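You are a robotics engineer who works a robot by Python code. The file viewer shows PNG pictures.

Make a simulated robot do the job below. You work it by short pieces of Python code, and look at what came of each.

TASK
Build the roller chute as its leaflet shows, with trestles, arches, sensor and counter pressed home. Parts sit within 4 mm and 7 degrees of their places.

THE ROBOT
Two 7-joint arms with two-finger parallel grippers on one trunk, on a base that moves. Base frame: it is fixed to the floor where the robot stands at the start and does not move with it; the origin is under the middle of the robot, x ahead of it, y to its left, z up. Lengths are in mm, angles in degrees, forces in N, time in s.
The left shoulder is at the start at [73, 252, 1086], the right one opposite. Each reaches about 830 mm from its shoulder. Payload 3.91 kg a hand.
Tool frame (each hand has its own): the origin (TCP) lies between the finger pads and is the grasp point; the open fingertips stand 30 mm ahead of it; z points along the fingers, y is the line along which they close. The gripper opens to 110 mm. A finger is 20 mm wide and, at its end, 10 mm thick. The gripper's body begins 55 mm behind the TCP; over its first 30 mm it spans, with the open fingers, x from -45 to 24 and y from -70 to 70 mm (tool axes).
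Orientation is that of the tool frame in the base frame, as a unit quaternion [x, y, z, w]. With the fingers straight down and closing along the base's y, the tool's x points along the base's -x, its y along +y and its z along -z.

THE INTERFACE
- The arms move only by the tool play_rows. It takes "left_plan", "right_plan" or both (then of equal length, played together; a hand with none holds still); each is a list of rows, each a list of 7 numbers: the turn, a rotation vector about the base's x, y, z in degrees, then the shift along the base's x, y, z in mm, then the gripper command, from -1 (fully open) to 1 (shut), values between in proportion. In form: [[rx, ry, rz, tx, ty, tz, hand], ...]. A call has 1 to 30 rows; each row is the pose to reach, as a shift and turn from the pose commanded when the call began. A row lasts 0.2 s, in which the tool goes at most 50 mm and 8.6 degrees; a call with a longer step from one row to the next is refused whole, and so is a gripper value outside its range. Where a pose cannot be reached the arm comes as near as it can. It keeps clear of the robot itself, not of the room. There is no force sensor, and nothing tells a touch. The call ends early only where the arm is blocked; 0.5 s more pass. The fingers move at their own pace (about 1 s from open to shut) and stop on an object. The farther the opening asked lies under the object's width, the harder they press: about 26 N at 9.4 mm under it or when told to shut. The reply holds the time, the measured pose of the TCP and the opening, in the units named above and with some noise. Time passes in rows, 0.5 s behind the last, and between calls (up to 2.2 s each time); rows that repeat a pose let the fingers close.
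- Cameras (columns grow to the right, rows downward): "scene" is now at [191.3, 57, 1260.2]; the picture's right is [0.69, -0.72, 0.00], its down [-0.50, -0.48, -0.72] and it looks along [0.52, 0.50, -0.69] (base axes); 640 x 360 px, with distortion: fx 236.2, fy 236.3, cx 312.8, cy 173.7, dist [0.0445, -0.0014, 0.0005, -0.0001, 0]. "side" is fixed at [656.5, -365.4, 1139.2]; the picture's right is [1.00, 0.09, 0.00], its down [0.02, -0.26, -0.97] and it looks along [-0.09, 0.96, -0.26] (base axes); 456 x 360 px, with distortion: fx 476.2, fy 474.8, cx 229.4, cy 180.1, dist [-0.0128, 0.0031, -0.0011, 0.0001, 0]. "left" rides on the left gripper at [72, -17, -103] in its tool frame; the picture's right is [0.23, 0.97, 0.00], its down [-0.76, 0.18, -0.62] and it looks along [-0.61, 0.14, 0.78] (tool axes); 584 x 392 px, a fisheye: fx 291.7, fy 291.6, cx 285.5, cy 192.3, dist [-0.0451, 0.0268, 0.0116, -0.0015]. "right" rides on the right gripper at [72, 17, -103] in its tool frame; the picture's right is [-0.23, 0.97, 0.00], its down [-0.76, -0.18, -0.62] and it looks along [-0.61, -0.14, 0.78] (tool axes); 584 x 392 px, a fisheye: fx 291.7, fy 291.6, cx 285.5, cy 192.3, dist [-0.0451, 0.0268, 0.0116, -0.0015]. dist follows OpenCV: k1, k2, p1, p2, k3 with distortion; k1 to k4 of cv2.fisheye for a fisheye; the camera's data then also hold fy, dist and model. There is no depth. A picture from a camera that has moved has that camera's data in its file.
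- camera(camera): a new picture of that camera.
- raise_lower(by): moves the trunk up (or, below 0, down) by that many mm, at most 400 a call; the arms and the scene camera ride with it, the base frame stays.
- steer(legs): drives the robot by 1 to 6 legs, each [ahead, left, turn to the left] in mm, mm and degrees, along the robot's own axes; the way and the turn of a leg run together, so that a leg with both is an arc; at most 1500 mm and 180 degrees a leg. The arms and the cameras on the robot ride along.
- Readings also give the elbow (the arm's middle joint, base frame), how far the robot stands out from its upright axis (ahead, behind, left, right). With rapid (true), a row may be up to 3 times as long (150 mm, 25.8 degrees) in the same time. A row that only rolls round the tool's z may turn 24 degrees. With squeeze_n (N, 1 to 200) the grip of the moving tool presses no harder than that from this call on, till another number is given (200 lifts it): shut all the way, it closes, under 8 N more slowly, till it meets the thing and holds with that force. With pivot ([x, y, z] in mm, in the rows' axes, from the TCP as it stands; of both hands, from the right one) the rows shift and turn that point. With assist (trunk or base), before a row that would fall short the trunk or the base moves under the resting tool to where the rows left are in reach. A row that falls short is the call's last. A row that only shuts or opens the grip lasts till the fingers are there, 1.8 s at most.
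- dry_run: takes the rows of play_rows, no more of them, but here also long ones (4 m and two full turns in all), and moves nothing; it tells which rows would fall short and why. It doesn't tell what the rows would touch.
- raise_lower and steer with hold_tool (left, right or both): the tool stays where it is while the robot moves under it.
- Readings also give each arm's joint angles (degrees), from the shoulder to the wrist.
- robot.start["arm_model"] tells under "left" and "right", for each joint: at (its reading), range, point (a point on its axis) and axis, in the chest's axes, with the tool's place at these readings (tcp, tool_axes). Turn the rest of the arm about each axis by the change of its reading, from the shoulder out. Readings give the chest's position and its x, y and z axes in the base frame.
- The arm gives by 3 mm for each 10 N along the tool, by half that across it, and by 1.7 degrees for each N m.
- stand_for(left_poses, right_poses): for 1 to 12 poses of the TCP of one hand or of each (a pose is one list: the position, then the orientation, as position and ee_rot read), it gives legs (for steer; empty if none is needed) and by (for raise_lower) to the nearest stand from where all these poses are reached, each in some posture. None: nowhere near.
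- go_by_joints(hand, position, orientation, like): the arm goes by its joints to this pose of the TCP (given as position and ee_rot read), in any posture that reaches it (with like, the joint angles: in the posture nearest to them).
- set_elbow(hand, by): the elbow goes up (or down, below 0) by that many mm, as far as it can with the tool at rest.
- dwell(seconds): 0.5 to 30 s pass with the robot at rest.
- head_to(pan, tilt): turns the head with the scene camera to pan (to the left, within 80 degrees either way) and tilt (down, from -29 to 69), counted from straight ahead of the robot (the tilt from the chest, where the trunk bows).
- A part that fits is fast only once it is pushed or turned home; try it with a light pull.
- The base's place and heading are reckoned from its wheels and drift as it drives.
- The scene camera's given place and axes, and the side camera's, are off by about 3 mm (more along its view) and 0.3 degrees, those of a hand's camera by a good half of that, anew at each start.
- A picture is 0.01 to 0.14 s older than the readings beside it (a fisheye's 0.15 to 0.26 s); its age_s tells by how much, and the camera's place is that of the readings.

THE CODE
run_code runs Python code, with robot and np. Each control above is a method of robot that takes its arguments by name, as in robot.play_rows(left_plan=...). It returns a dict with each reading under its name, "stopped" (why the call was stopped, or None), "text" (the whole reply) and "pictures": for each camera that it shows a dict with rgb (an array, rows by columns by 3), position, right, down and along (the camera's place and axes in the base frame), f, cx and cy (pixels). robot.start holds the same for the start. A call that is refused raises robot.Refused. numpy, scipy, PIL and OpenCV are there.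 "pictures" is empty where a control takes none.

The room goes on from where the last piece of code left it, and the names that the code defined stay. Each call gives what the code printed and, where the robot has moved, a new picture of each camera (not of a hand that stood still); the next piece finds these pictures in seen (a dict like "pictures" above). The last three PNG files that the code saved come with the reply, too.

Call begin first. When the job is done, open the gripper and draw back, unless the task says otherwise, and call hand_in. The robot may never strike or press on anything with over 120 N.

Request:
begin()

```text
The code runs in /workdir/runs/start0.
time_s: 0.0
left_position: [301.3, 457.9, 1118.8]
left_ee_rot: [0.0, 1.0, -0.001, 0.0]
left_opening: 109.9
left_joint angles: [60.2, 129.1, -12.2, 118.7, 130.1, -91.9, 14.9]
left_elbow: [-3.5, 510.9, 1280.7]
right_position: [451.4, 87.5, 1072.0]
right_ee_rot: [0.0, 1.0, 0.0, 0.001]
right_opening: 109.9
right_joint angles: [130.3, -5.0, -70.0, 77.2, -84.6, 110.6, -95.2]
right_elbow: [395.8, -196.0, 1152.1]
trunk travel left (down, up): [-350.0, 164.0]
robot x, y, heading: [-5.2, -3.9, 0.1]
stands out: [501.0, 306.0, 590.0, 312.0]
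chest position: [56.0, 0.5, 1096.2]
chest axes: [[0.8595, 0.0, -0.5112], [0.0, 1.0, 0.0], [0.5112, 0.0, 0.8595]]
head pan, tilt: [43.8, 43.6]
at 0 s; pictures: scene, right, left, side
```

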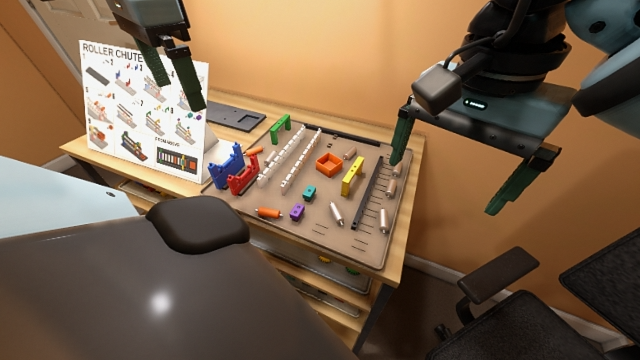

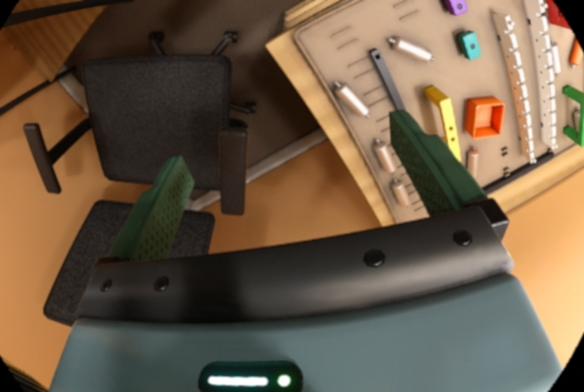

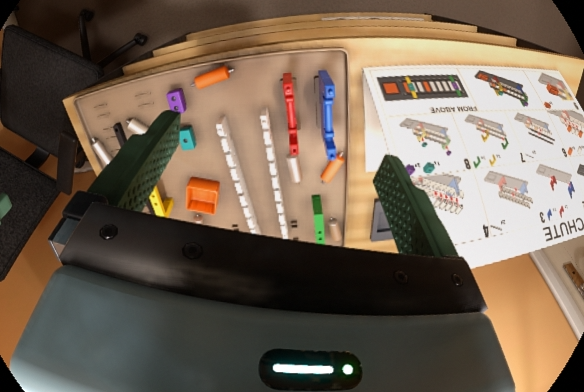

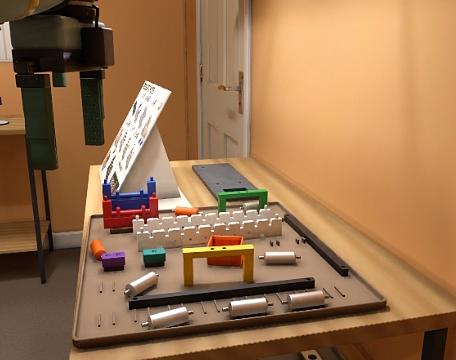

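```python
import cv2, os, json
from PIL import Image
print(os.getcwd())
print(robot.start.keys())
for k,v in robot.start.items():
    if k not in ('pictures','text'): print(k, v)
P=robot.start['pictures']
for k,v in P.items():
    print(k,{a:(b if a!='rgb' else b.shape) for a,b in v.items()})
def up(img,s=3,box=None,name='a.png'):
    if box is not None:
        x0,y0,x1,y1=box; img=img[y0:y1,x0:x1]
    im=cv2.resize(np.ascontiguousarray(img),None,fx=s,fy=s,interpolation=cv2.INTER_CUBIC)
    Image.fromarray(im).save(name)
up(P['scene']['rgb'],6,(70,30,230,195),'a.png')
up(P['side']['rgb'],3,(50,130,456,360),'b.png')
up(P['left']['rgb'],3,(60,20,584,280),'c.png')
```

```text
/workdir/runs/start0
dict_keys(['stopped', 'text', 'time_s', 'left_position', 'left_ee_rot', 'left_opening', 'left_joint angles', 'left_elbow', 'right_position', 'right_ee_rot', 'right_opening', 'right_joint angles', 'right_elbow', 'trunk travel left (down, up)', 'robot x, y, heading', 'stands out', 'chest position', 'chest axes', 'head pan, tilt', 'pictures', 'arm_model'])
stopped None
time_s 0.0
left_position [301.3, 457.9, 1118.8]
left_ee_rot [0.0, 1.0, -0.001, 0.0]
left_opening 109.9
left_joint angles [60.2, 129.1, -12.2, 118.7, 130.1, -91.9, 14.9]
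left_elbow [-3.5, 510.9, 1280.7]
right_position [451.4, 87.5, 1072.0]
right_ee_rot [0.0, 1.0, 0.0, 0.001]
right_opening 109.9
right_joint angles [130.3, -5.0, -70.0, 77.2, -84.6, 110.6, -95.2]
right_elbow [395.8, -196.0, 1152.1]
trunk travel left (down, up) [-350.0, 164.0]
robot x, y, heading [-5.2, -3.9, 0.1]
stands out [501.0, 306.0, 590.0, 312.0]
chest position [56.0, 0.5, 1096.2]
chest axes [[0.8595, 0.0, -0.5112], [0.0, 1.0, 0.0], [0.5112, 0.0, 0.8595]]
head pan, tilt [43.8, 43.6]
arm_model {'left': {'at': [60.18, 129.11, -12.16, 118.7, 130.13, -91.88, 14.85], 'range': [[-66.0, 170.0], [-23.0, 147.0], [-147.0, 147.0], [2.0, 144.0], [-164.0, 164.0], [-115.0, 115.0], [-172.0, 172.0]], 'point': [[20.0, 182.0, 0.0], [20.0, 252.0, 0.0], [-34.6, 329.5, 31.3], [-143.3, 514.2, 127.4], [-68.7, 511.4, 198.0], [101.3, 457.9, 307.1], [129.4, 457.9, 259.8]], 'axis': [[0.0, -1.0, 0.0], [0.4973, 0.0, 0.8676], [0.5473, -0.7759, -0.3137], [0.5534, 0.6167, -0.5599], [-0.8136, 0.2561, -0.522], [-0.2202, -0.9666, -0.131], [-0.5112, -0.0001, 0.8595]], 'slides': [False, False, False, False, False, False, False], 'tcp': [198.4, 457.9, 143.8], 'tool_axes': [[-0.8595, -0.0001, -0.5112], [-0.0001, 1.0, 0.0], [0.5112, 0.0001, -0.8595]]}, 'right': {'at': [130.28, -4.97, -70.04, 77.22, -84.56, 110.59, -95.16], 'range': [[-66.0, 170.0], [-23.0, 147.0], [-147.0, 147.0], [2.0, 144.0], [-164.0, 164.0], [-115.0, 115.0], [-172.0, 172.0]], 'point': [[20.0, -182.0, 0.0], [20.0, -252.0, 0.0], [95.9, -243.3, 64.3], [264.4, -195.1, 220.6], [278.0, -107.1, 272.0], [255.5, 87.7, 344.1], [283.6, 87.7, 296.8]], 'axis': [[0.0, -1.0, 0.0], [0.6466, 0.0, -0.7628], [0.76, 0.0867, 0.6442], [-0.5852, -0.34, 0.7362], [-0.1077, 0.9324, 0.345], [-0.8555, 0.0899, -0.5099], [0.5119, -0.0001, -0.859]], 'slides': [False,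 False, False, False, False, False, False], 'tcp': [352.7, 87.7, 180.9], 'tool_axes': [[-0.859, 0.0, -0.5119], [0.0, 1.0, -0.0001], [0.5119, -0.0001, -0.859]]}}
scene {'position': array([ 191.3,   57. , 1260.2]), 'right': array([ 0.6926, -0.7213,  0.    ]), 'down': array([-0.4978, -0.4779, -0.7237]), 'along': array([ 0.5221,  0.5012, -0.6901]), 'f': 236.2, 'cx': 312.8, 'cy': 173.7, 'fy': 236.3, 'dist': array([ 0.0445, -0.0014,  0.0005, -0.0001,  0.    ]), 'model': 'radial', 'age_s': 0.027, 'rgb': (360, 640, 3)}
right {'position': array([ 379.5,  104.5, 1175.6]), 'right': array([2.269e-01, 9.740e-01, 5.000e-04]), 'down': array([ 0.7611, -0.1776,  0.6238]), 'along': array([ 0.6076, -0.1411, -0.7816]), 'f': 291.7, 'cx': 285.5, 'cy': 192.3, 'fy': 291.6, 'dist': array([-0.0451,  0.0268,  0.0116, -0.0015]), 'model': 'fisheye', 'age_s': 0.256, 'rgb': (392, 584, 3)}
left {'position': array([ 226.8,  441.4, 1222.6]), 'right': array([-0.2259,  0.9741,  0.0014]), 'down': array([0.7622, 0.1759, 0.623 ]), 'along': array([ 0.6066,  0.1418, -0.7823]), 'f': 291.7, 'cx': 285.5, 'cy': 192.3, 'fy': 291.6, 'dist': array([-0.0451,  0.0268,  0.0116, -0.0015]), 'model': 'fisheye', 'age_s': 0.217, 'rgb': (392, 584, 3)}
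side {'position': array([ 656.5, -365.4, 1139.2]), 'right': array([0.9955, 0.0948, 0.    ]), 'down': array([ 0.0245, -0.2573, -0.966 ]), 'along': array([-0.0916,  0.9617, -0.2585]), 'f': 476.2, 'cx': 229.4, 'cy': 180.1, 'fy': 474.8, 'dist': array([-0.0128,  0.0031, -0.0011,  0.0001,  0.    ]), 'model': 'radial', 'age_s': 0.05, 'rgb': (360, 456, 3)}
at 0 s; pictures: a.png, b.png, c.png
```

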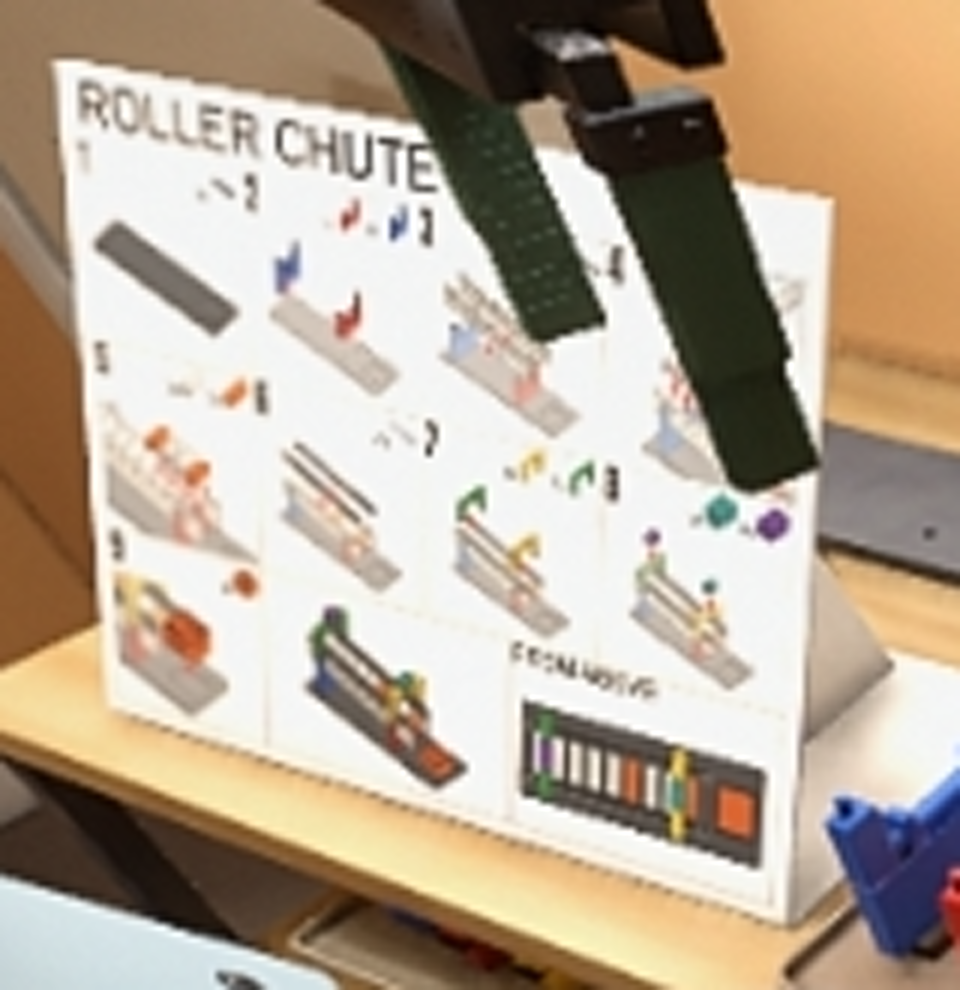

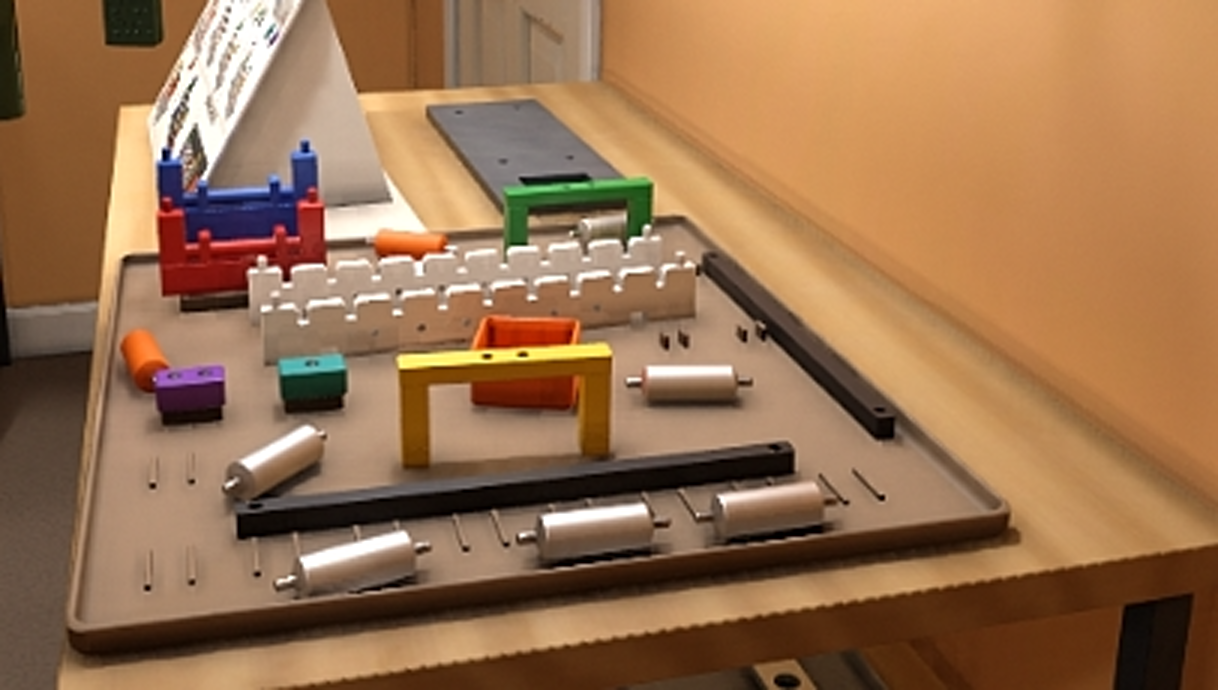

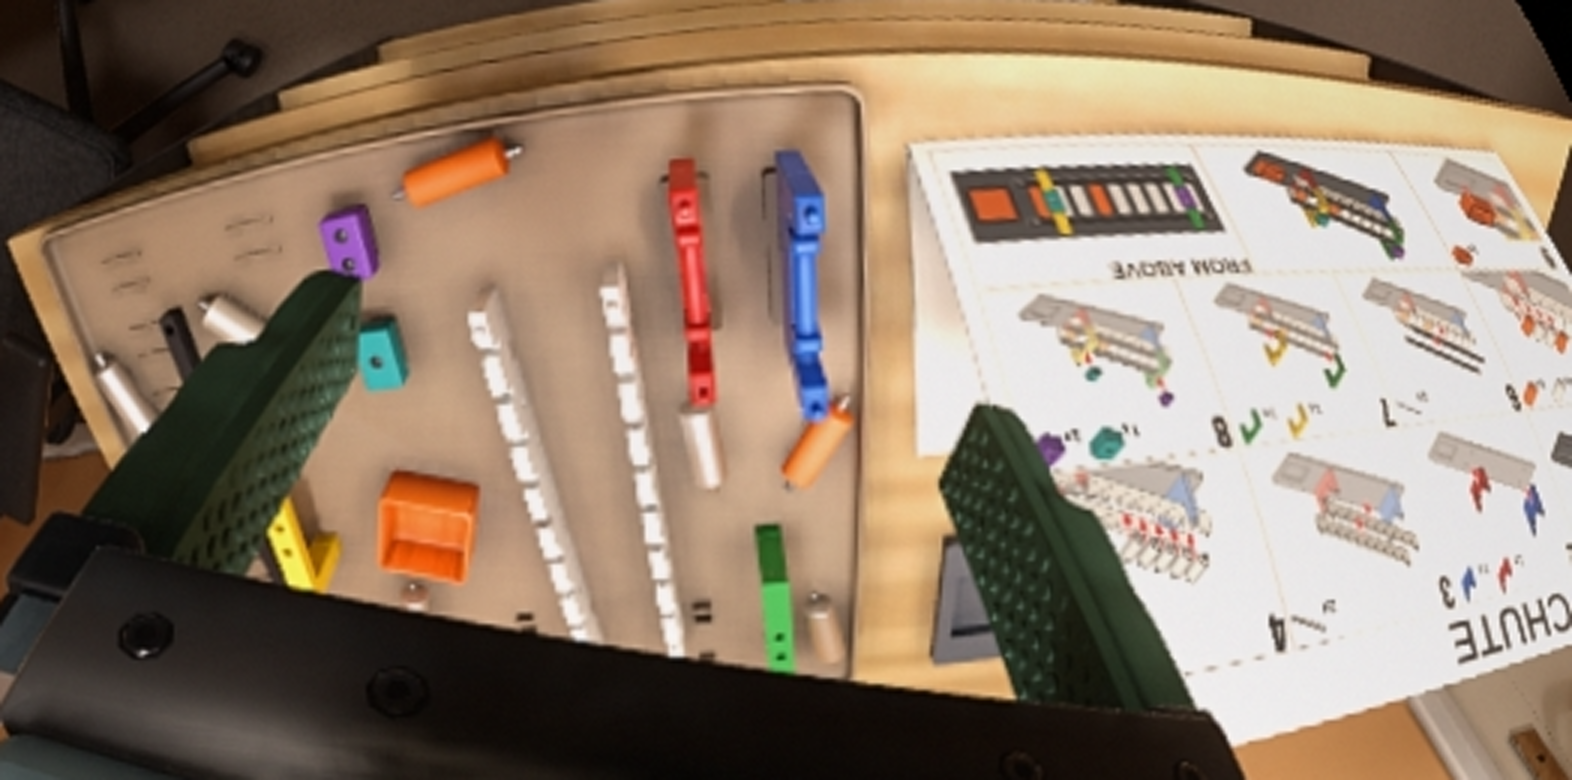

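```python
lib = r'''
import numpy as np, cv2, pickle, os
from PIL import Image
from scipy.spatial.transform import Rotation as Rot
np.set_printoptions(precision=2,suppress=True,linewidth=160)
def Kof(c): return np.array([[c['f'],0,c['cx']],[0,c.get('fy',c['f']),c['cy']],[0,0,1.]])
def Rof(c):
    R=np.array([c['right'],c['down'],c['along']],float)
    u,s,vt=np.linalg.svd(R); return u@vt
def proj(c,X):
    X=np.asarray(X,float); sh=X.shape[:-1]
    Y=(X.reshape(-1,3)-np.asarray(c['position']))@Rof(c).T
    d=c['dist']
    if c['model']=='fisheye':
        r=np.hypot(Y[:,0],Y[:,1]); th=np.arctan2(r,Y[:,2]); t2=th*th
        td=th*(1+d[0]*t2+d[1]*t2**2+d[2]*t2**3+d[3]*t2**4)
        s=td/np.maximum(r,1e-9); x=Y[:,0]*s; y=Y[:,1]*s
    else:
        z=np.maximum(Y[:,2],1e-6)
        a=Y[:,0]/z; b=Y[:,1]/z; r2=a*a+b*b
        k=1+d[0]*r2+d[1]*r2**2+d[4]*r2**3
        x=a*k+2*d[2]*a*b+d[3]*(r2+2*a*a); y=b*k+d[2]*(r2+2*b*b)+2*d[3]*a*b
    return np.stack([c['f']*x+c['cx'],c.get('fy',c['f'])*y+c['cy']],-1).reshape(sh+(2,))
def ray(c,uv):
    uv=np.asarray(uv,float); sh=uv.shape[:-1]; p=uv.reshape(-1,2)
    d=c['dist']
    if c['model']=='fisheye':
        x=(p[:,0]-c['cx'])/c['f']; y=(p[:,1]-c['cy'])/c.get('fy',c['f']); td=np.hypot(x,y); th=td.copy()
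        for i in range(12):
            t2=th*th
            f=th*(1+d[0]*t2+d[1]*t2**2+d[2]*t2**3+d[3]*t2**4)-td
            df=1+3*d[0]*t2+5*d[1]*t2**2+7*d[2]*t2**3+9*d[3]*t2**4
            th-=f/df
        s=np.sin(th)/np.maximum(td,1e-9); v=np.stack([x*s,y*s,np.cos(th)],-1)
    else:
        q=cv2.undistortPoints(p.reshape(-1,1,2),Kof(c),np.asarray(d,float)).reshape(-1,2)
        v=np.c_[q,np.ones(len(q))]; v/=np.linalg.norm(v,axis=1)[:,None]
    return (v@Rof(c)).reshape(sh+(3,))
def onz(c,uv,z):
    v=ray(c,uv); o=np.asarray(c['position'],float)
    t=(z-o[2])/v[...,2]; return o+v*t[...,None]
def onplane(c,uv,p0,n):
    v=ray(c,uv); o=np.asarray(c['position'],float); n=np.asarray(n,float)
    t=((np.asarray(p0)-o)@n)/(v@n); return o+v*np.asarray(t)[...,None]
def tri(obs):
    A=np.zeros((3,3)); b=np.zeros(3)
    for c,uv in obs:
        v=ray(c,uv); M=np.eye(3)-np.outer(v,v); A+=M; b+=M@np.asarray(c['position'],float)
    X=np.linalg.solve(A,b)
    return X,[round(float(np.linalg.norm(proj(c,X)-np.asarray(uv))),2) for c,uv in obs]
def save(im,name): Image.fromarray(np.ascontiguousarray(im)).save(name)
def up(img,s=3,box=None,name='a.png',grid=0,gain=1.0,ret=False):
    if isinstance(img,dict): img=img['rgb']
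    x0=y0=0
    if box is not None:
        x0,y0,x1,y1=[int(v) for v in box]; x0=max(x0,0); y0=max(y0,0); img=img[y0:y1,x0:x1]
    im=cv2.resize(np.ascontiguousarray(img),None,fx=s,fy=s,interpolation=cv2.INTER_CUBIC)
    if gain!=1.0: im=(255*(im/255.)**(1/gain)).astype(np.uint8)
    if grid:
        H,W=img.shape[:2]
        for x in range((x0//grid+1)*grid,x0+W,grid):
            X=int((x-x0+.5)*s); cv2.line(im,(X,0),(X,8),(255,255,0),1); cv2.putText(im,str(x),(X-12,20),0,0.4,(255,255,0),1)
        for y in range((y0//grid+1)*grid,y0+H,grid):
            Y=int((y-y0+.5)*s); cv2.line(im,(0,Y),(8,Y),(255,255,0),1); cv2.putText(im,str(y),(10,Y+4),0,0.4,(255,255,0),1)
        for x in range((x0//grid+1)*grid,x0+W,grid):
            for y in range((y0//grid+1)*grid,y0+H,grid):
                cv2.circle(im,(int((x-x0+.5)*s),int((y-y0+.5)*s)),1,(0,255,255),-1)
    if ret: return im
    save(im,name)
def rect(c,o,ex,ey,w,h,s):
    # picture of a plane: pixel (i,j) -> o+ex*i/s+ey*j/s
    I,J=np.meshgrid(np.arange(int(w*s))/s,np.arange(int(h*s))/s)
    X=np.asarray(o,float)+I[...,None]*np.asarray(ex,float)+J[...,None]*np.asarray(ey,float)
    uv=proj(c,X).astype(np.float32)
    return cv2.remap(np.ascontiguousarray(c['rgb']),uv[...,0],uv[...,1],cv2.INTER_CUBIC)
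'''
open('lib.py','w').write(lib); exec(lib)
S,L,R_,D=P['scene'],P['left'],P['right'],P['side']
up(S,3,(180,90,440,300),'a.png',grid=20)
up(R_,4,(250,0,584,230),'b.png',grid=20)
# purple, teal tops; blue peg
print('teal',tri([(D,(50+312/3,130+362/3)),(L,(60+377/3,20+361/3)),(R_,(466,45)),(S,(310,190))]))
print('table corner',tri([(L,(63,100.5)),(R_,(267,46)),(S,(398,287))]))
```

```text
teal (array([466.35, 332.71, 828.67]), [1.07, 1.1, 3.87, 1.61])
table corner (array([433.84,  66.11, 798.41]), [1.08, 1.85, 1.91])
at 0 s; pictures: a.png, b.png
```

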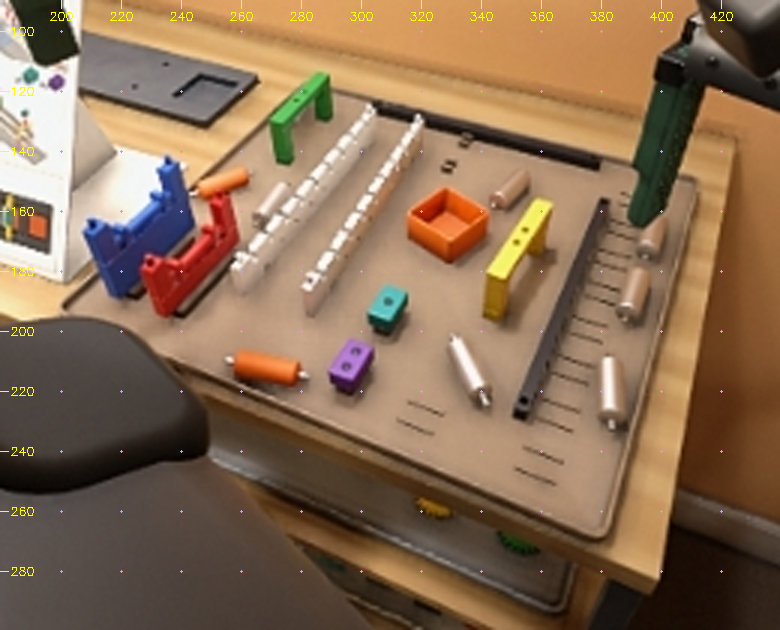

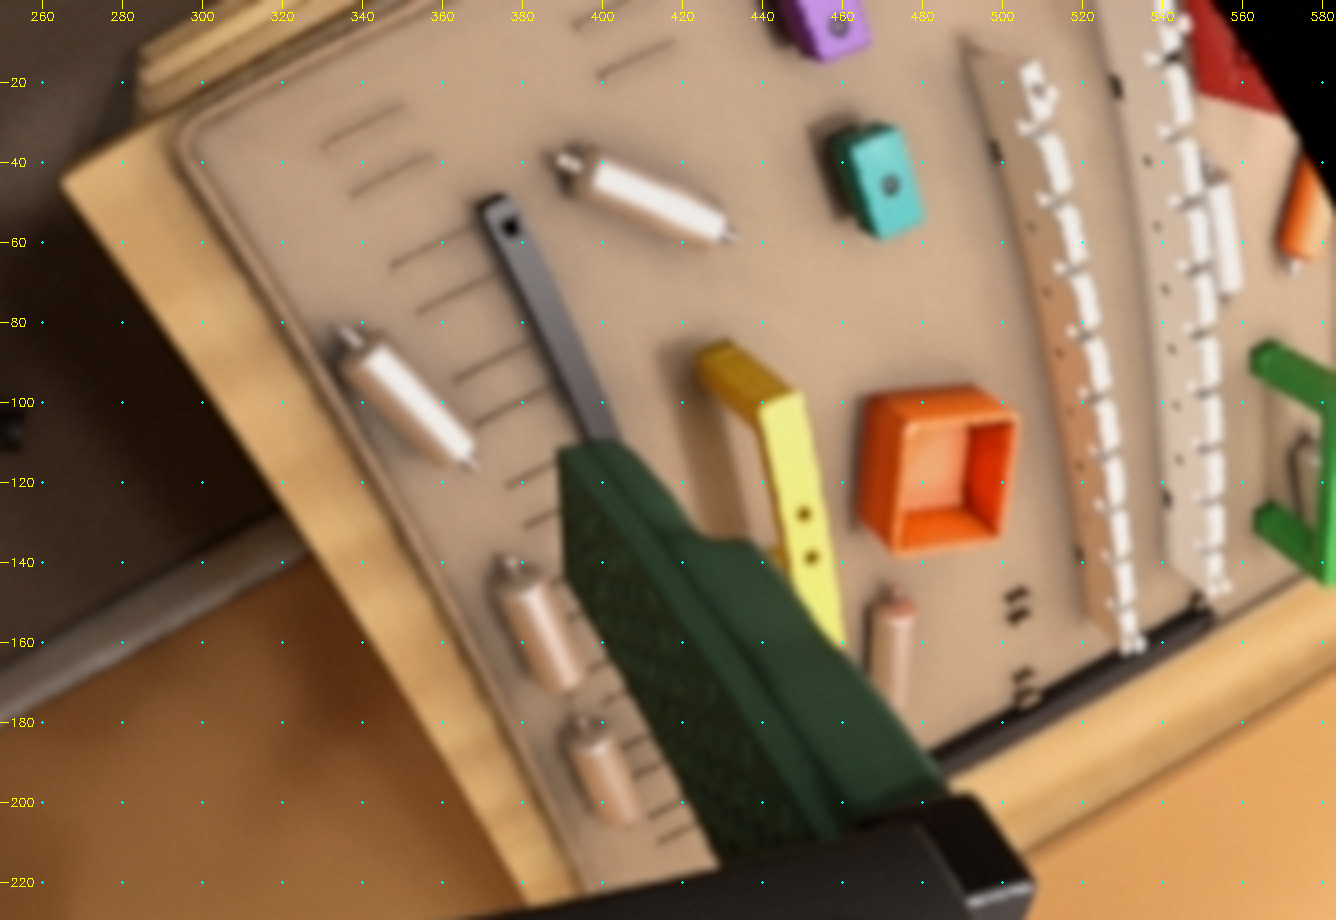

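```python
def top(c,x0,x1,y0,y1,z,s=1.0,grid=50,name=None,gain=1.0):
    # image up = +x, image left = +y
    im=rect(c,[x1,y1,z],[0,-1,0],[-1,0,0],y1-y0,x1-x0,s)
    if gain!=1.0: im=(255*(im/255.)**(1/gain)).astype(np.uint8)
    if grid:
        for x in range(int(np.ceil(x0/grid))*grid,int(x1),grid):
            cv2.putText(im,str(x),(2,int((x1-x)*s)+4),0,0.4,(255,255,0),1)
            for y in range(int(np.ceil(y0/grid))*grid,int(y1),grid):
                cv2.circle(im,(int(round((y1-y)*s)),int(round((x1-x)*s))),1,(0,255,255),-1)
        for y in range(int(np.ceil(y0/grid))*grid,int(y1),grid):
            cv2.putText(im,str(y),(int((y1-y)*s)-12,12),0,0.4,(255,255,0),1)
    if name: save(im,name)
    return im
top(S,100,1000,0,1300,800,1.1,name='a.png');top(L,100,1000,0,1300,800,1.1,name='b.png');top(D,100,1000,0,1300,800,1.1,name='c.png');
```

```text
at 0 s; pictures: a.png, b.png, c.png
```

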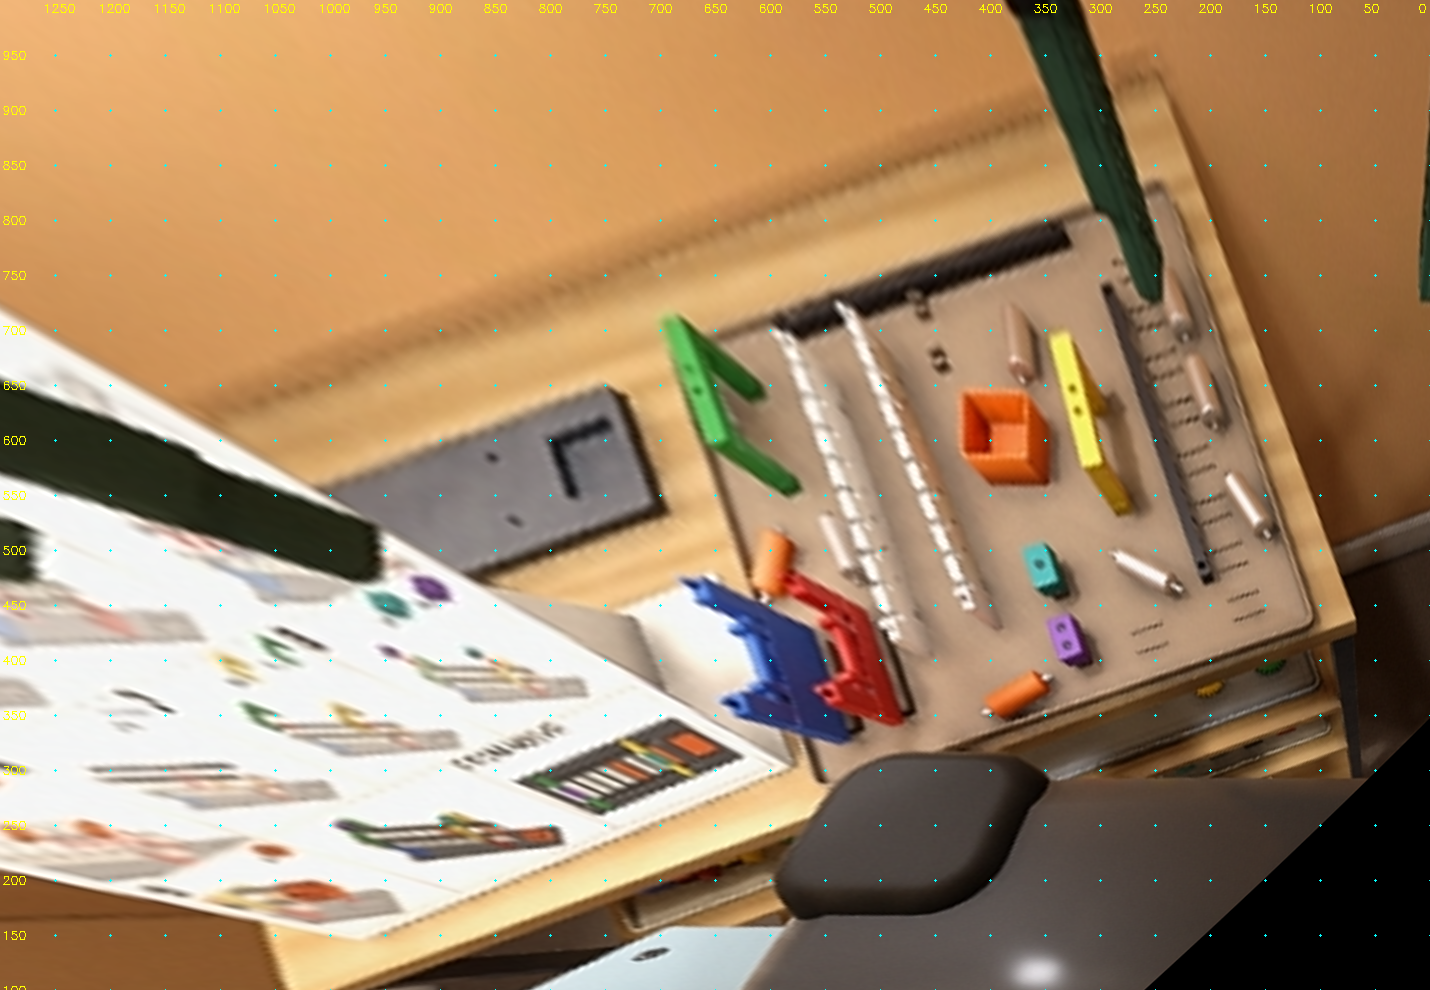

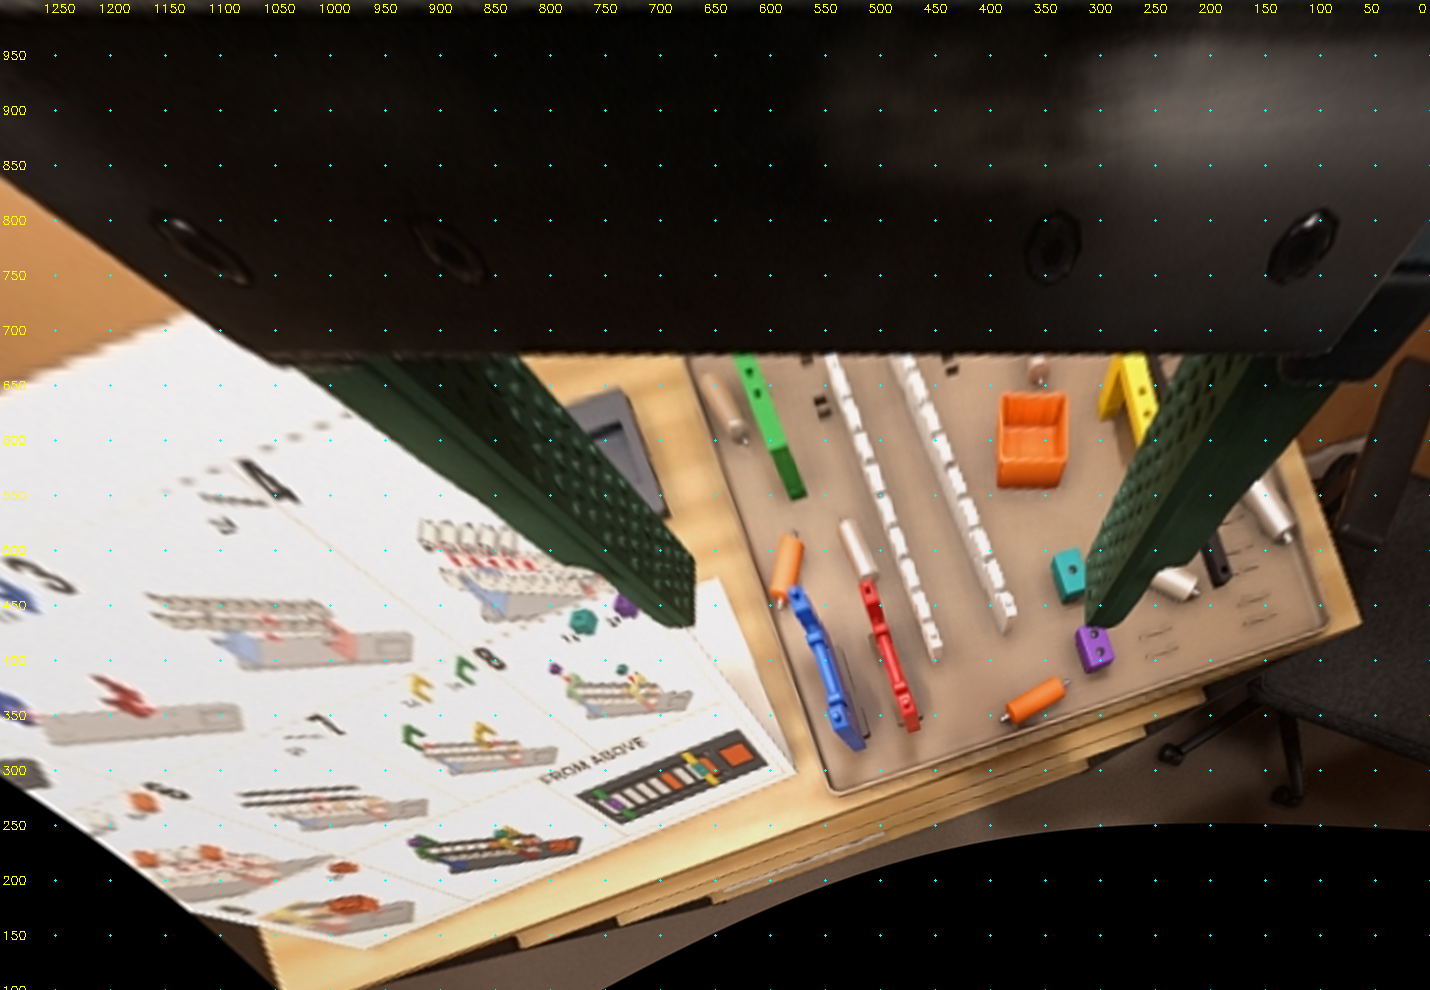

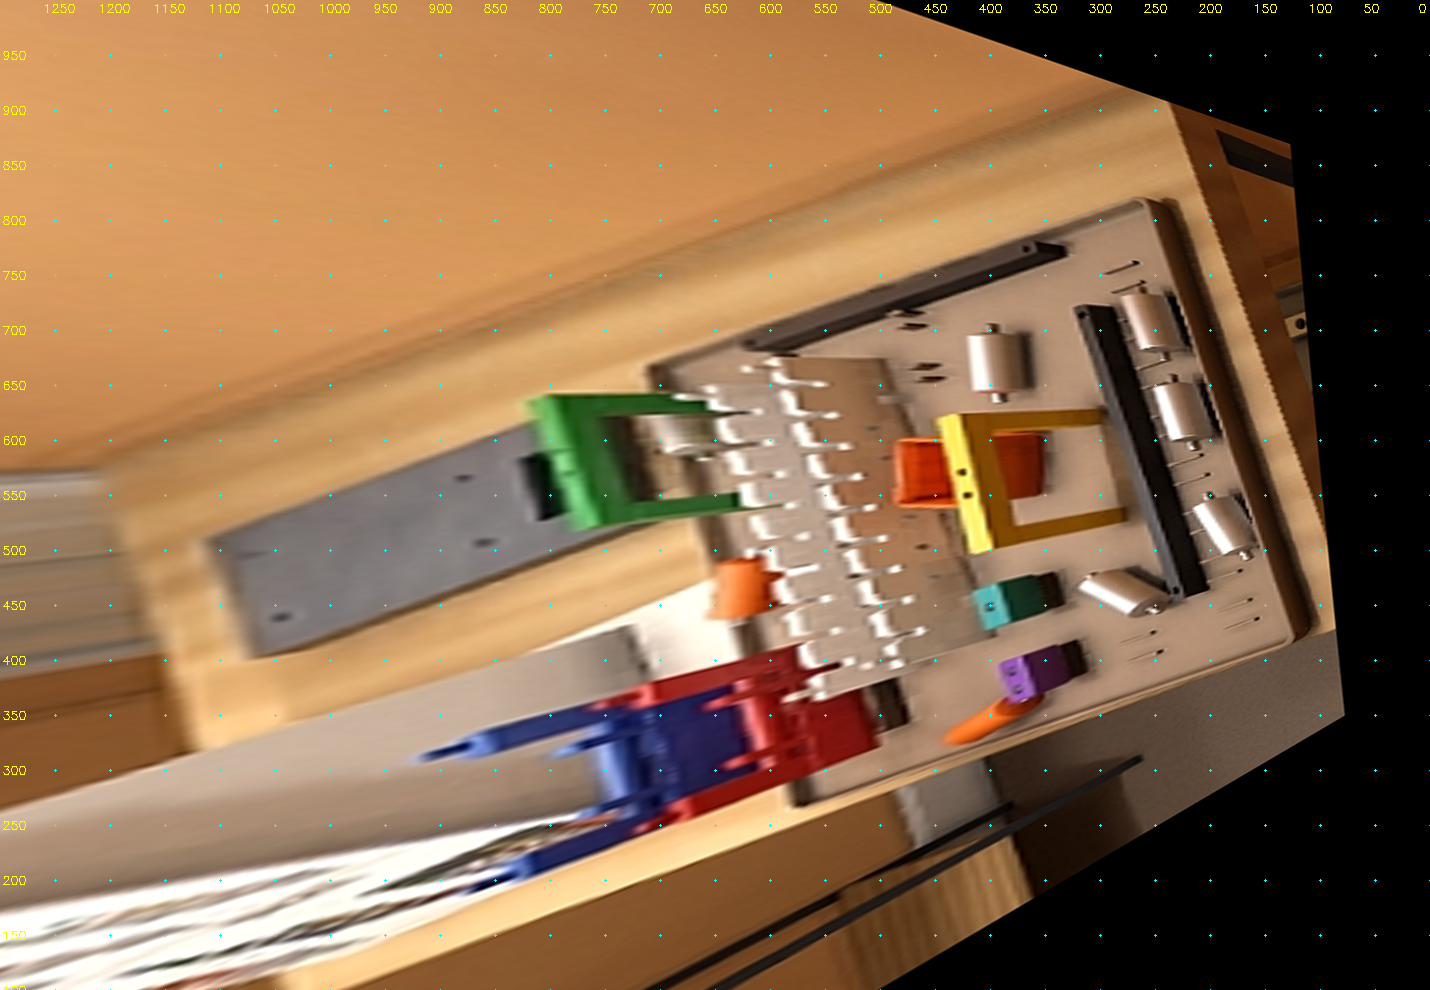

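```python
print('TR',tri([(S,(208.5,63)),(D,(168,89.5))]))
print('TL',tri([(S,(78.7,40)),(D,(147,80))]))
print('BR',tri([(S,(201,183)),(L,(363,68))]))
print('BL',onz(S,(88,147),799))
ims=[]
for pan,tilt in [(79,45),(0,55),(-70,45)]:
    robot.head_to(pan=pan,tilt=tilt)
    r=robot.camera(camera='scene'); ims.append(r['pictures']['scene'])
for i,c in enumerate(ims): up(c,2,None,'abc'[i]+'.png',gain=1.3)
print(r['text'])
```

```text
TR (array([ 435.48,  617.64, 1066.55]), [0.19, 0.19])
TL (array([ 283.38, 1017.68, 1061.78]), [0.76, 0.6])
BR (array([300.13, 574.55, 807.11]), [1.45, 2.24])
BL [146.74 974.53 799.  ]
taken
at 5 s; pictures: scene, side, a.png, b.png, c.png
```

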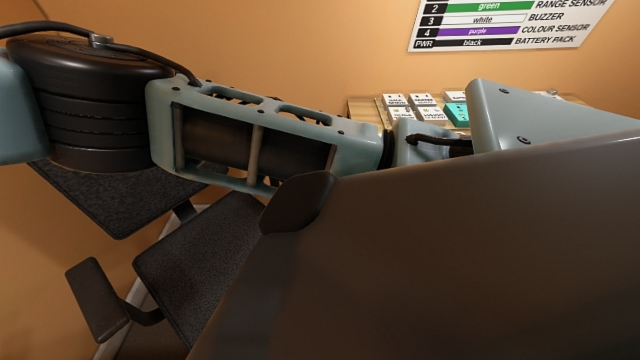

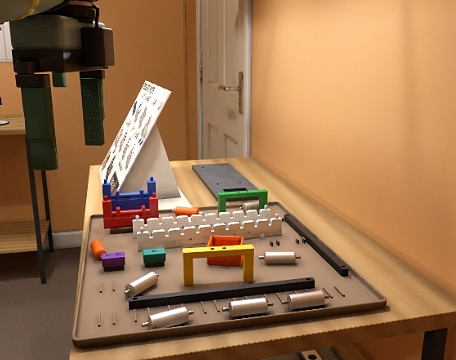

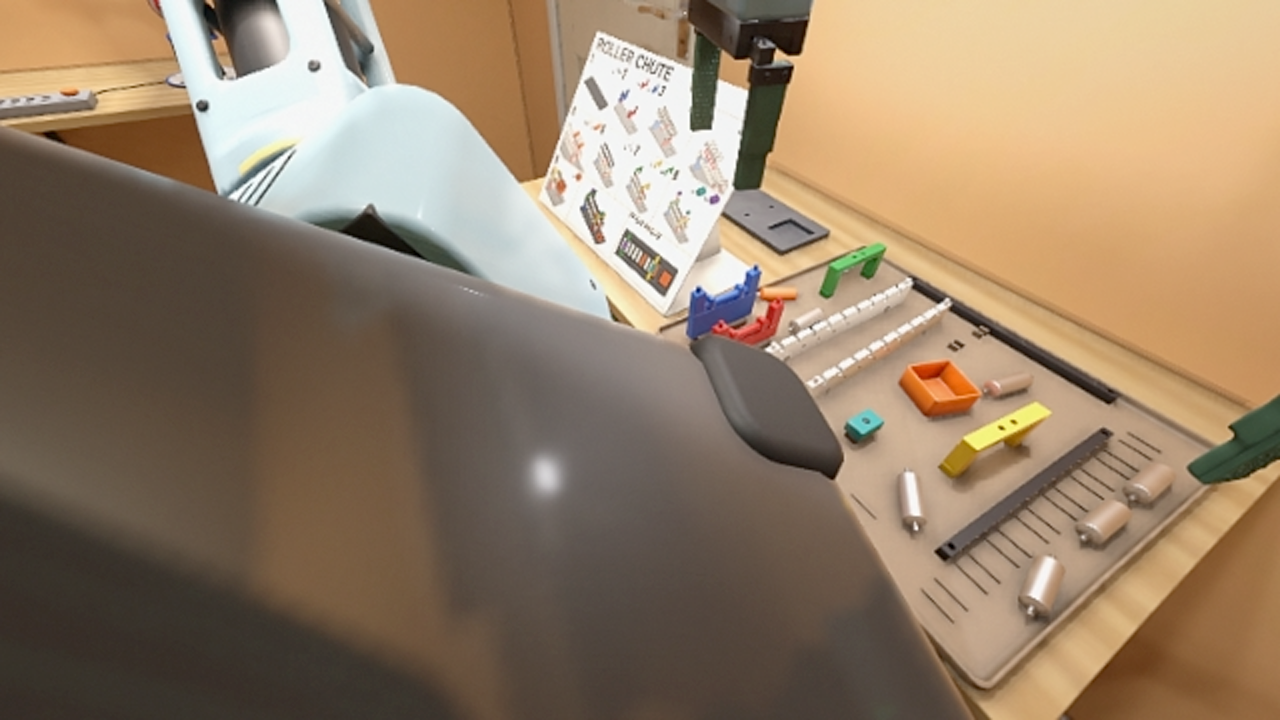

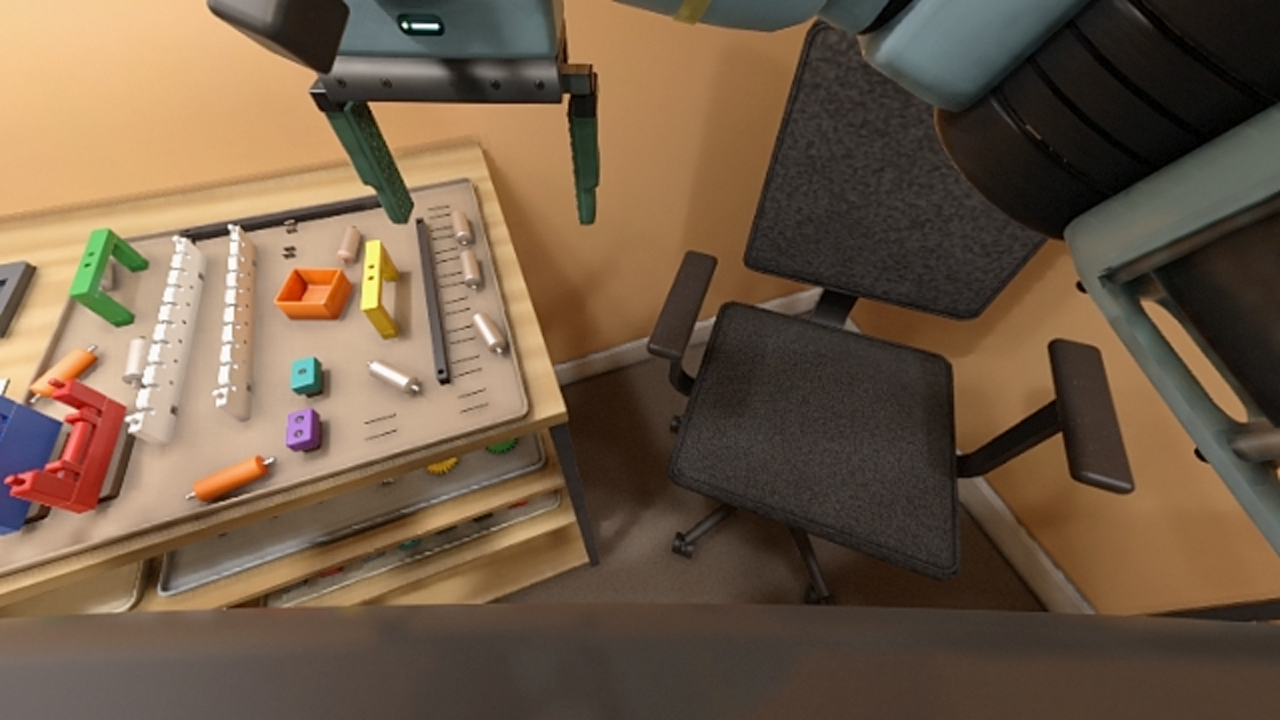

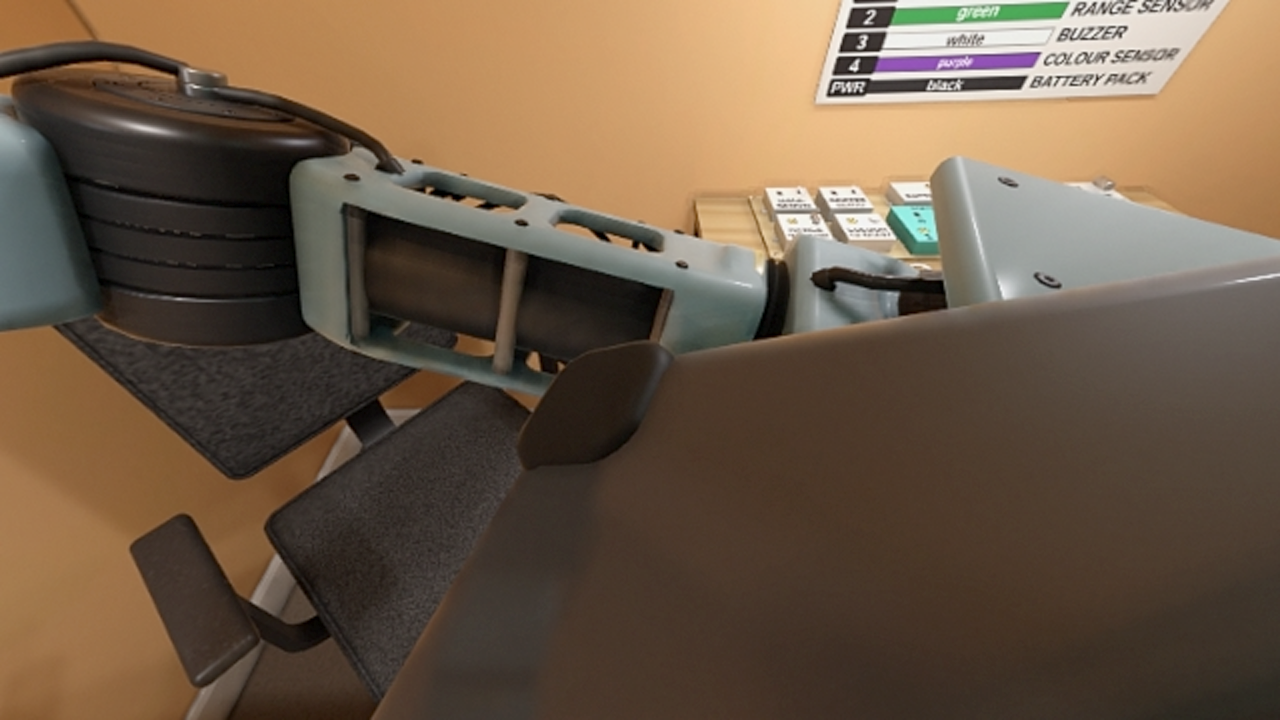

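```python
lib2 = r'''
import time
ST={}   # last readings
CMD={}  # commanded pose
GRIP={'left':-1.,'right':-1.}
def note(r):
    for k,v in r.items():
        if k not in('pictures','text'): ST[k]=v
    return r
def pose(h): return np.array(ST[h+'_position'],float),Rot.from_quat(ST[h+'_ee_rot'])
def sync(hs=('left','right')):
    for h in hs: CMD[h]=pose(h)
def g_of(mm): return float(np.clip(1-2*mm/110.,-1,1))
def Rdown(yaw=0,pitch=0,roll=0):
    # yaw about base z; pitch>0 swings the fingers toward the heading (tool -x); roll>0 swings them to the left
    return Rot.from_euler('z',yaw,degrees=True)*Rot.from_euler('y',-pitch,degrees=True)*Rot.from_euler('x',roll,degrees=True)*Rot.from_quat([0,1,0,0])
def ypr(R):
    e=(R*Rot.from_quat([0,1,0,0]).inv()).as_euler('ZYX',degrees=True); return np.array([e[0],-e[1],e[2]])
def path(h,wps,v=40,w=7):
    p,R=CMD[h]; out=[]
    for wp in wps:
        p1=np.array(wp[0],float) if wp[0] is not None else p
        R1=wp[1] if len(wp)>1 and wp[1] is not None else R
        vv=wp[2] if len(wp)>2 else v
        rv=(R1*R.inv()).as_rotvec()
        n=max(1,int(np.ceil(max(np.linalg.norm(p1-p)/vv,np.degrees(np.linalg.norm(rv))/w)-1e-6)))
        for i in range(1,n+1): out.append((p+(p1-p)*i/n,Rot.from_rotvec(rv*i/n)*R))
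        p,R=p1,R1
    return out
def rows_of(h,ps,g):
    p0,R0=CMD[h]
    return [[float(x) for x in list((R*R0.inv()).as_rotvec(degrees=True))+list(p-p0)+[g]] for p,R in ps]
def dry(h,wps,**k):
    r=robot.dry_run(**{h+'_plan':rows_of(h,[(np.array(a[0],float),a[1]) for a in wps],GRIP[h])}); print(r['text']); return r
class Stop(Exception): pass
def go(h,wps,v=40,w=7,hold=0,quiet=False,strict=True,**kw):
    ps=path(h,wps,v,w); ps+= [ps[-1]]*hold
    while ps:
        ch,ps=ps[:30],ps[30:]
        r=note(robot.play_rows(**{h+'_plan':rows_of(h,ch,GRIP[h])},**kw))
        CMD[h]=ch[-1]
        p,R=pose(h); e=p-CMD[h][0]; ea=np.degrees((R*CMD[h][1].inv()).magnitude())
        if r['stopped'] or np.linalg.norm(e)>12:
            print('STOPPED',r['stopped'],e,ea); print(r['text']); sync([h])
            if strict: raise Stop(r['stopped'])
            return r
    if not quiet: print(h,'at',p,'ypr',ypr(R),'err',e,round(ea,2),'open',ST[h+'_opening'])
    return r
def grip(h,mm=None,g=None,n=1,**kw):
    GRIP[h]=g_of(mm) if g is None else g
    r=note(robot.play_rows(**{h+'_plan':[[0,0,0,0,0,0,GRIP[h]]]*n},**kw))
    print(h,'opening',ST[h+'_opening'],'pos',ST[h+'_position'],r['stopped'] or ''); return r
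PICS={}
def cam(n,key=None):
    c=robot.camera(camera=n)['pictures'][n]
    if key: PICS[key]=c
    return c
def status():
    for k,v in ST.items():
        if k!='arm_model': print(k,v)
'''
open('lib2.py','w').write(lib2); exec(lib2)
note(robot.head_to(pan=60,tilt=30)); sync(); status()
LBR=np.array([300,575,802.]);LBL=np.array([147,975,800.]);LTR=np.array([435.5,617.6,1066]);LTL=np.array([283.4,1017.7,1063])
lex=(LBR-LBL+LTR-LTL);lex/=np.linalg.norm(lex); ley=(LBL-LTL+LBR-LTR); ley-=lex*(ley@lex); ley/=np.linalg.norm(ley); ln=np.cross(ley,lex); print(lex,ley,ln)
CAMOFF={'left':np.array([72,-17,-103.]),'right':np.array([72,17,-103.])}
def tcp_for_cam(h,c,R): return np.asarray(c,float)-R.apply(CAMOFF[h])
Lc=(LBR+LBL+LTR+LTL)/4
Rv=Rdown(15,37)
p=tcp_for_cam('left',Lc+ln*260,Rv);print(p)
dry('left',[((250,600,1100),Rdown(8,20)),(p,Rv)])
```

```text
stopped None
time_s 7.7
left_position [301.3, 457.9, 1118.8]
left_ee_rot [0.0, 1.0, -0.001, 0.0]
left_opening 109.9
left_joint angles [60.2, 129.1, -12.2, 118.7, 130.1, -91.9, 14.9]
left_elbow [-3.5, 510.9, 1280.7]
right_position [451.4, 87.5, 1072.0]
right_ee_rot [0.0, 1.0, 0.0, 0.001]
right_opening 109.9
right_joint angles [130.3, -5.0, -70.0, 77.2, -84.6, 110.6, -95.2]
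right_elbow [395.8, -196.0, 1152.1]
trunk travel left (down, up) [-350.0, 164.0]
robot x, y, heading [-5.2, -3.9, 0.1]
stands out [501.0, 306.0, 590.0, 312.0]
chest position [56.0, 0.5, 1096.2]
chest axes [[0.8595, 0.0, -0.5112], [0.0, 1.0, 0.0], [0.5112, 0.0, 0.8595]]
head pan, tilt [59.9, 30.1]
[ 0.36 -0.93  0.01] [-0.44 -0.17 -0.88] [-0.82 -0.31  0.48]
[ 188.46  762.83 1017.33]
every row is in reach
at 8 s; pictures: scene, side
```

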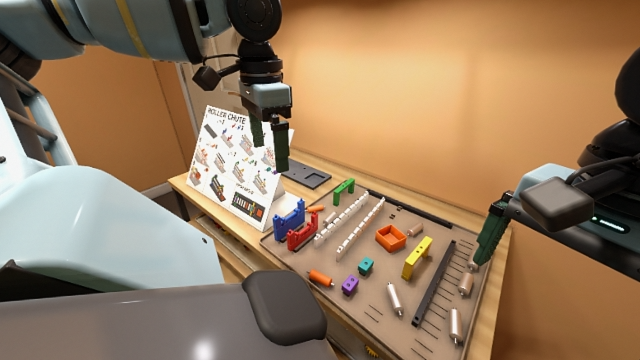

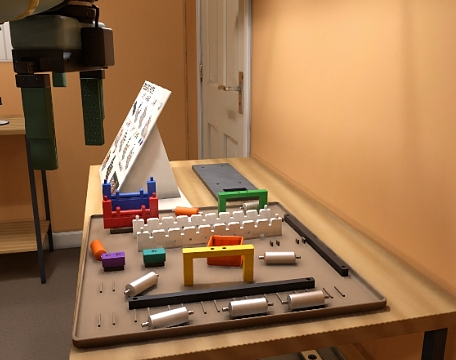

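```python
go('left',[((240,600,1110),Rdown(8,20)),(p+[0,0,20],Rv)])
c=cam('left','leaf0')
save(rect(c,LTL-lex*10-ley*10,lex,ley,450,320,3.2),'a.png')
print(ST['left_joint angles'])
```

```text
left at [ 186.3  763.5 1036. ] ypr [14.78 36.98  0.39] err [-2.16  0.67 -1.33] 0.31 open 109.9
[111.4, 133.6, -72.4, 91.1, 113.1, -67.2, -27.8]
at 10 s; pictures: scene, left, side, a.png
```

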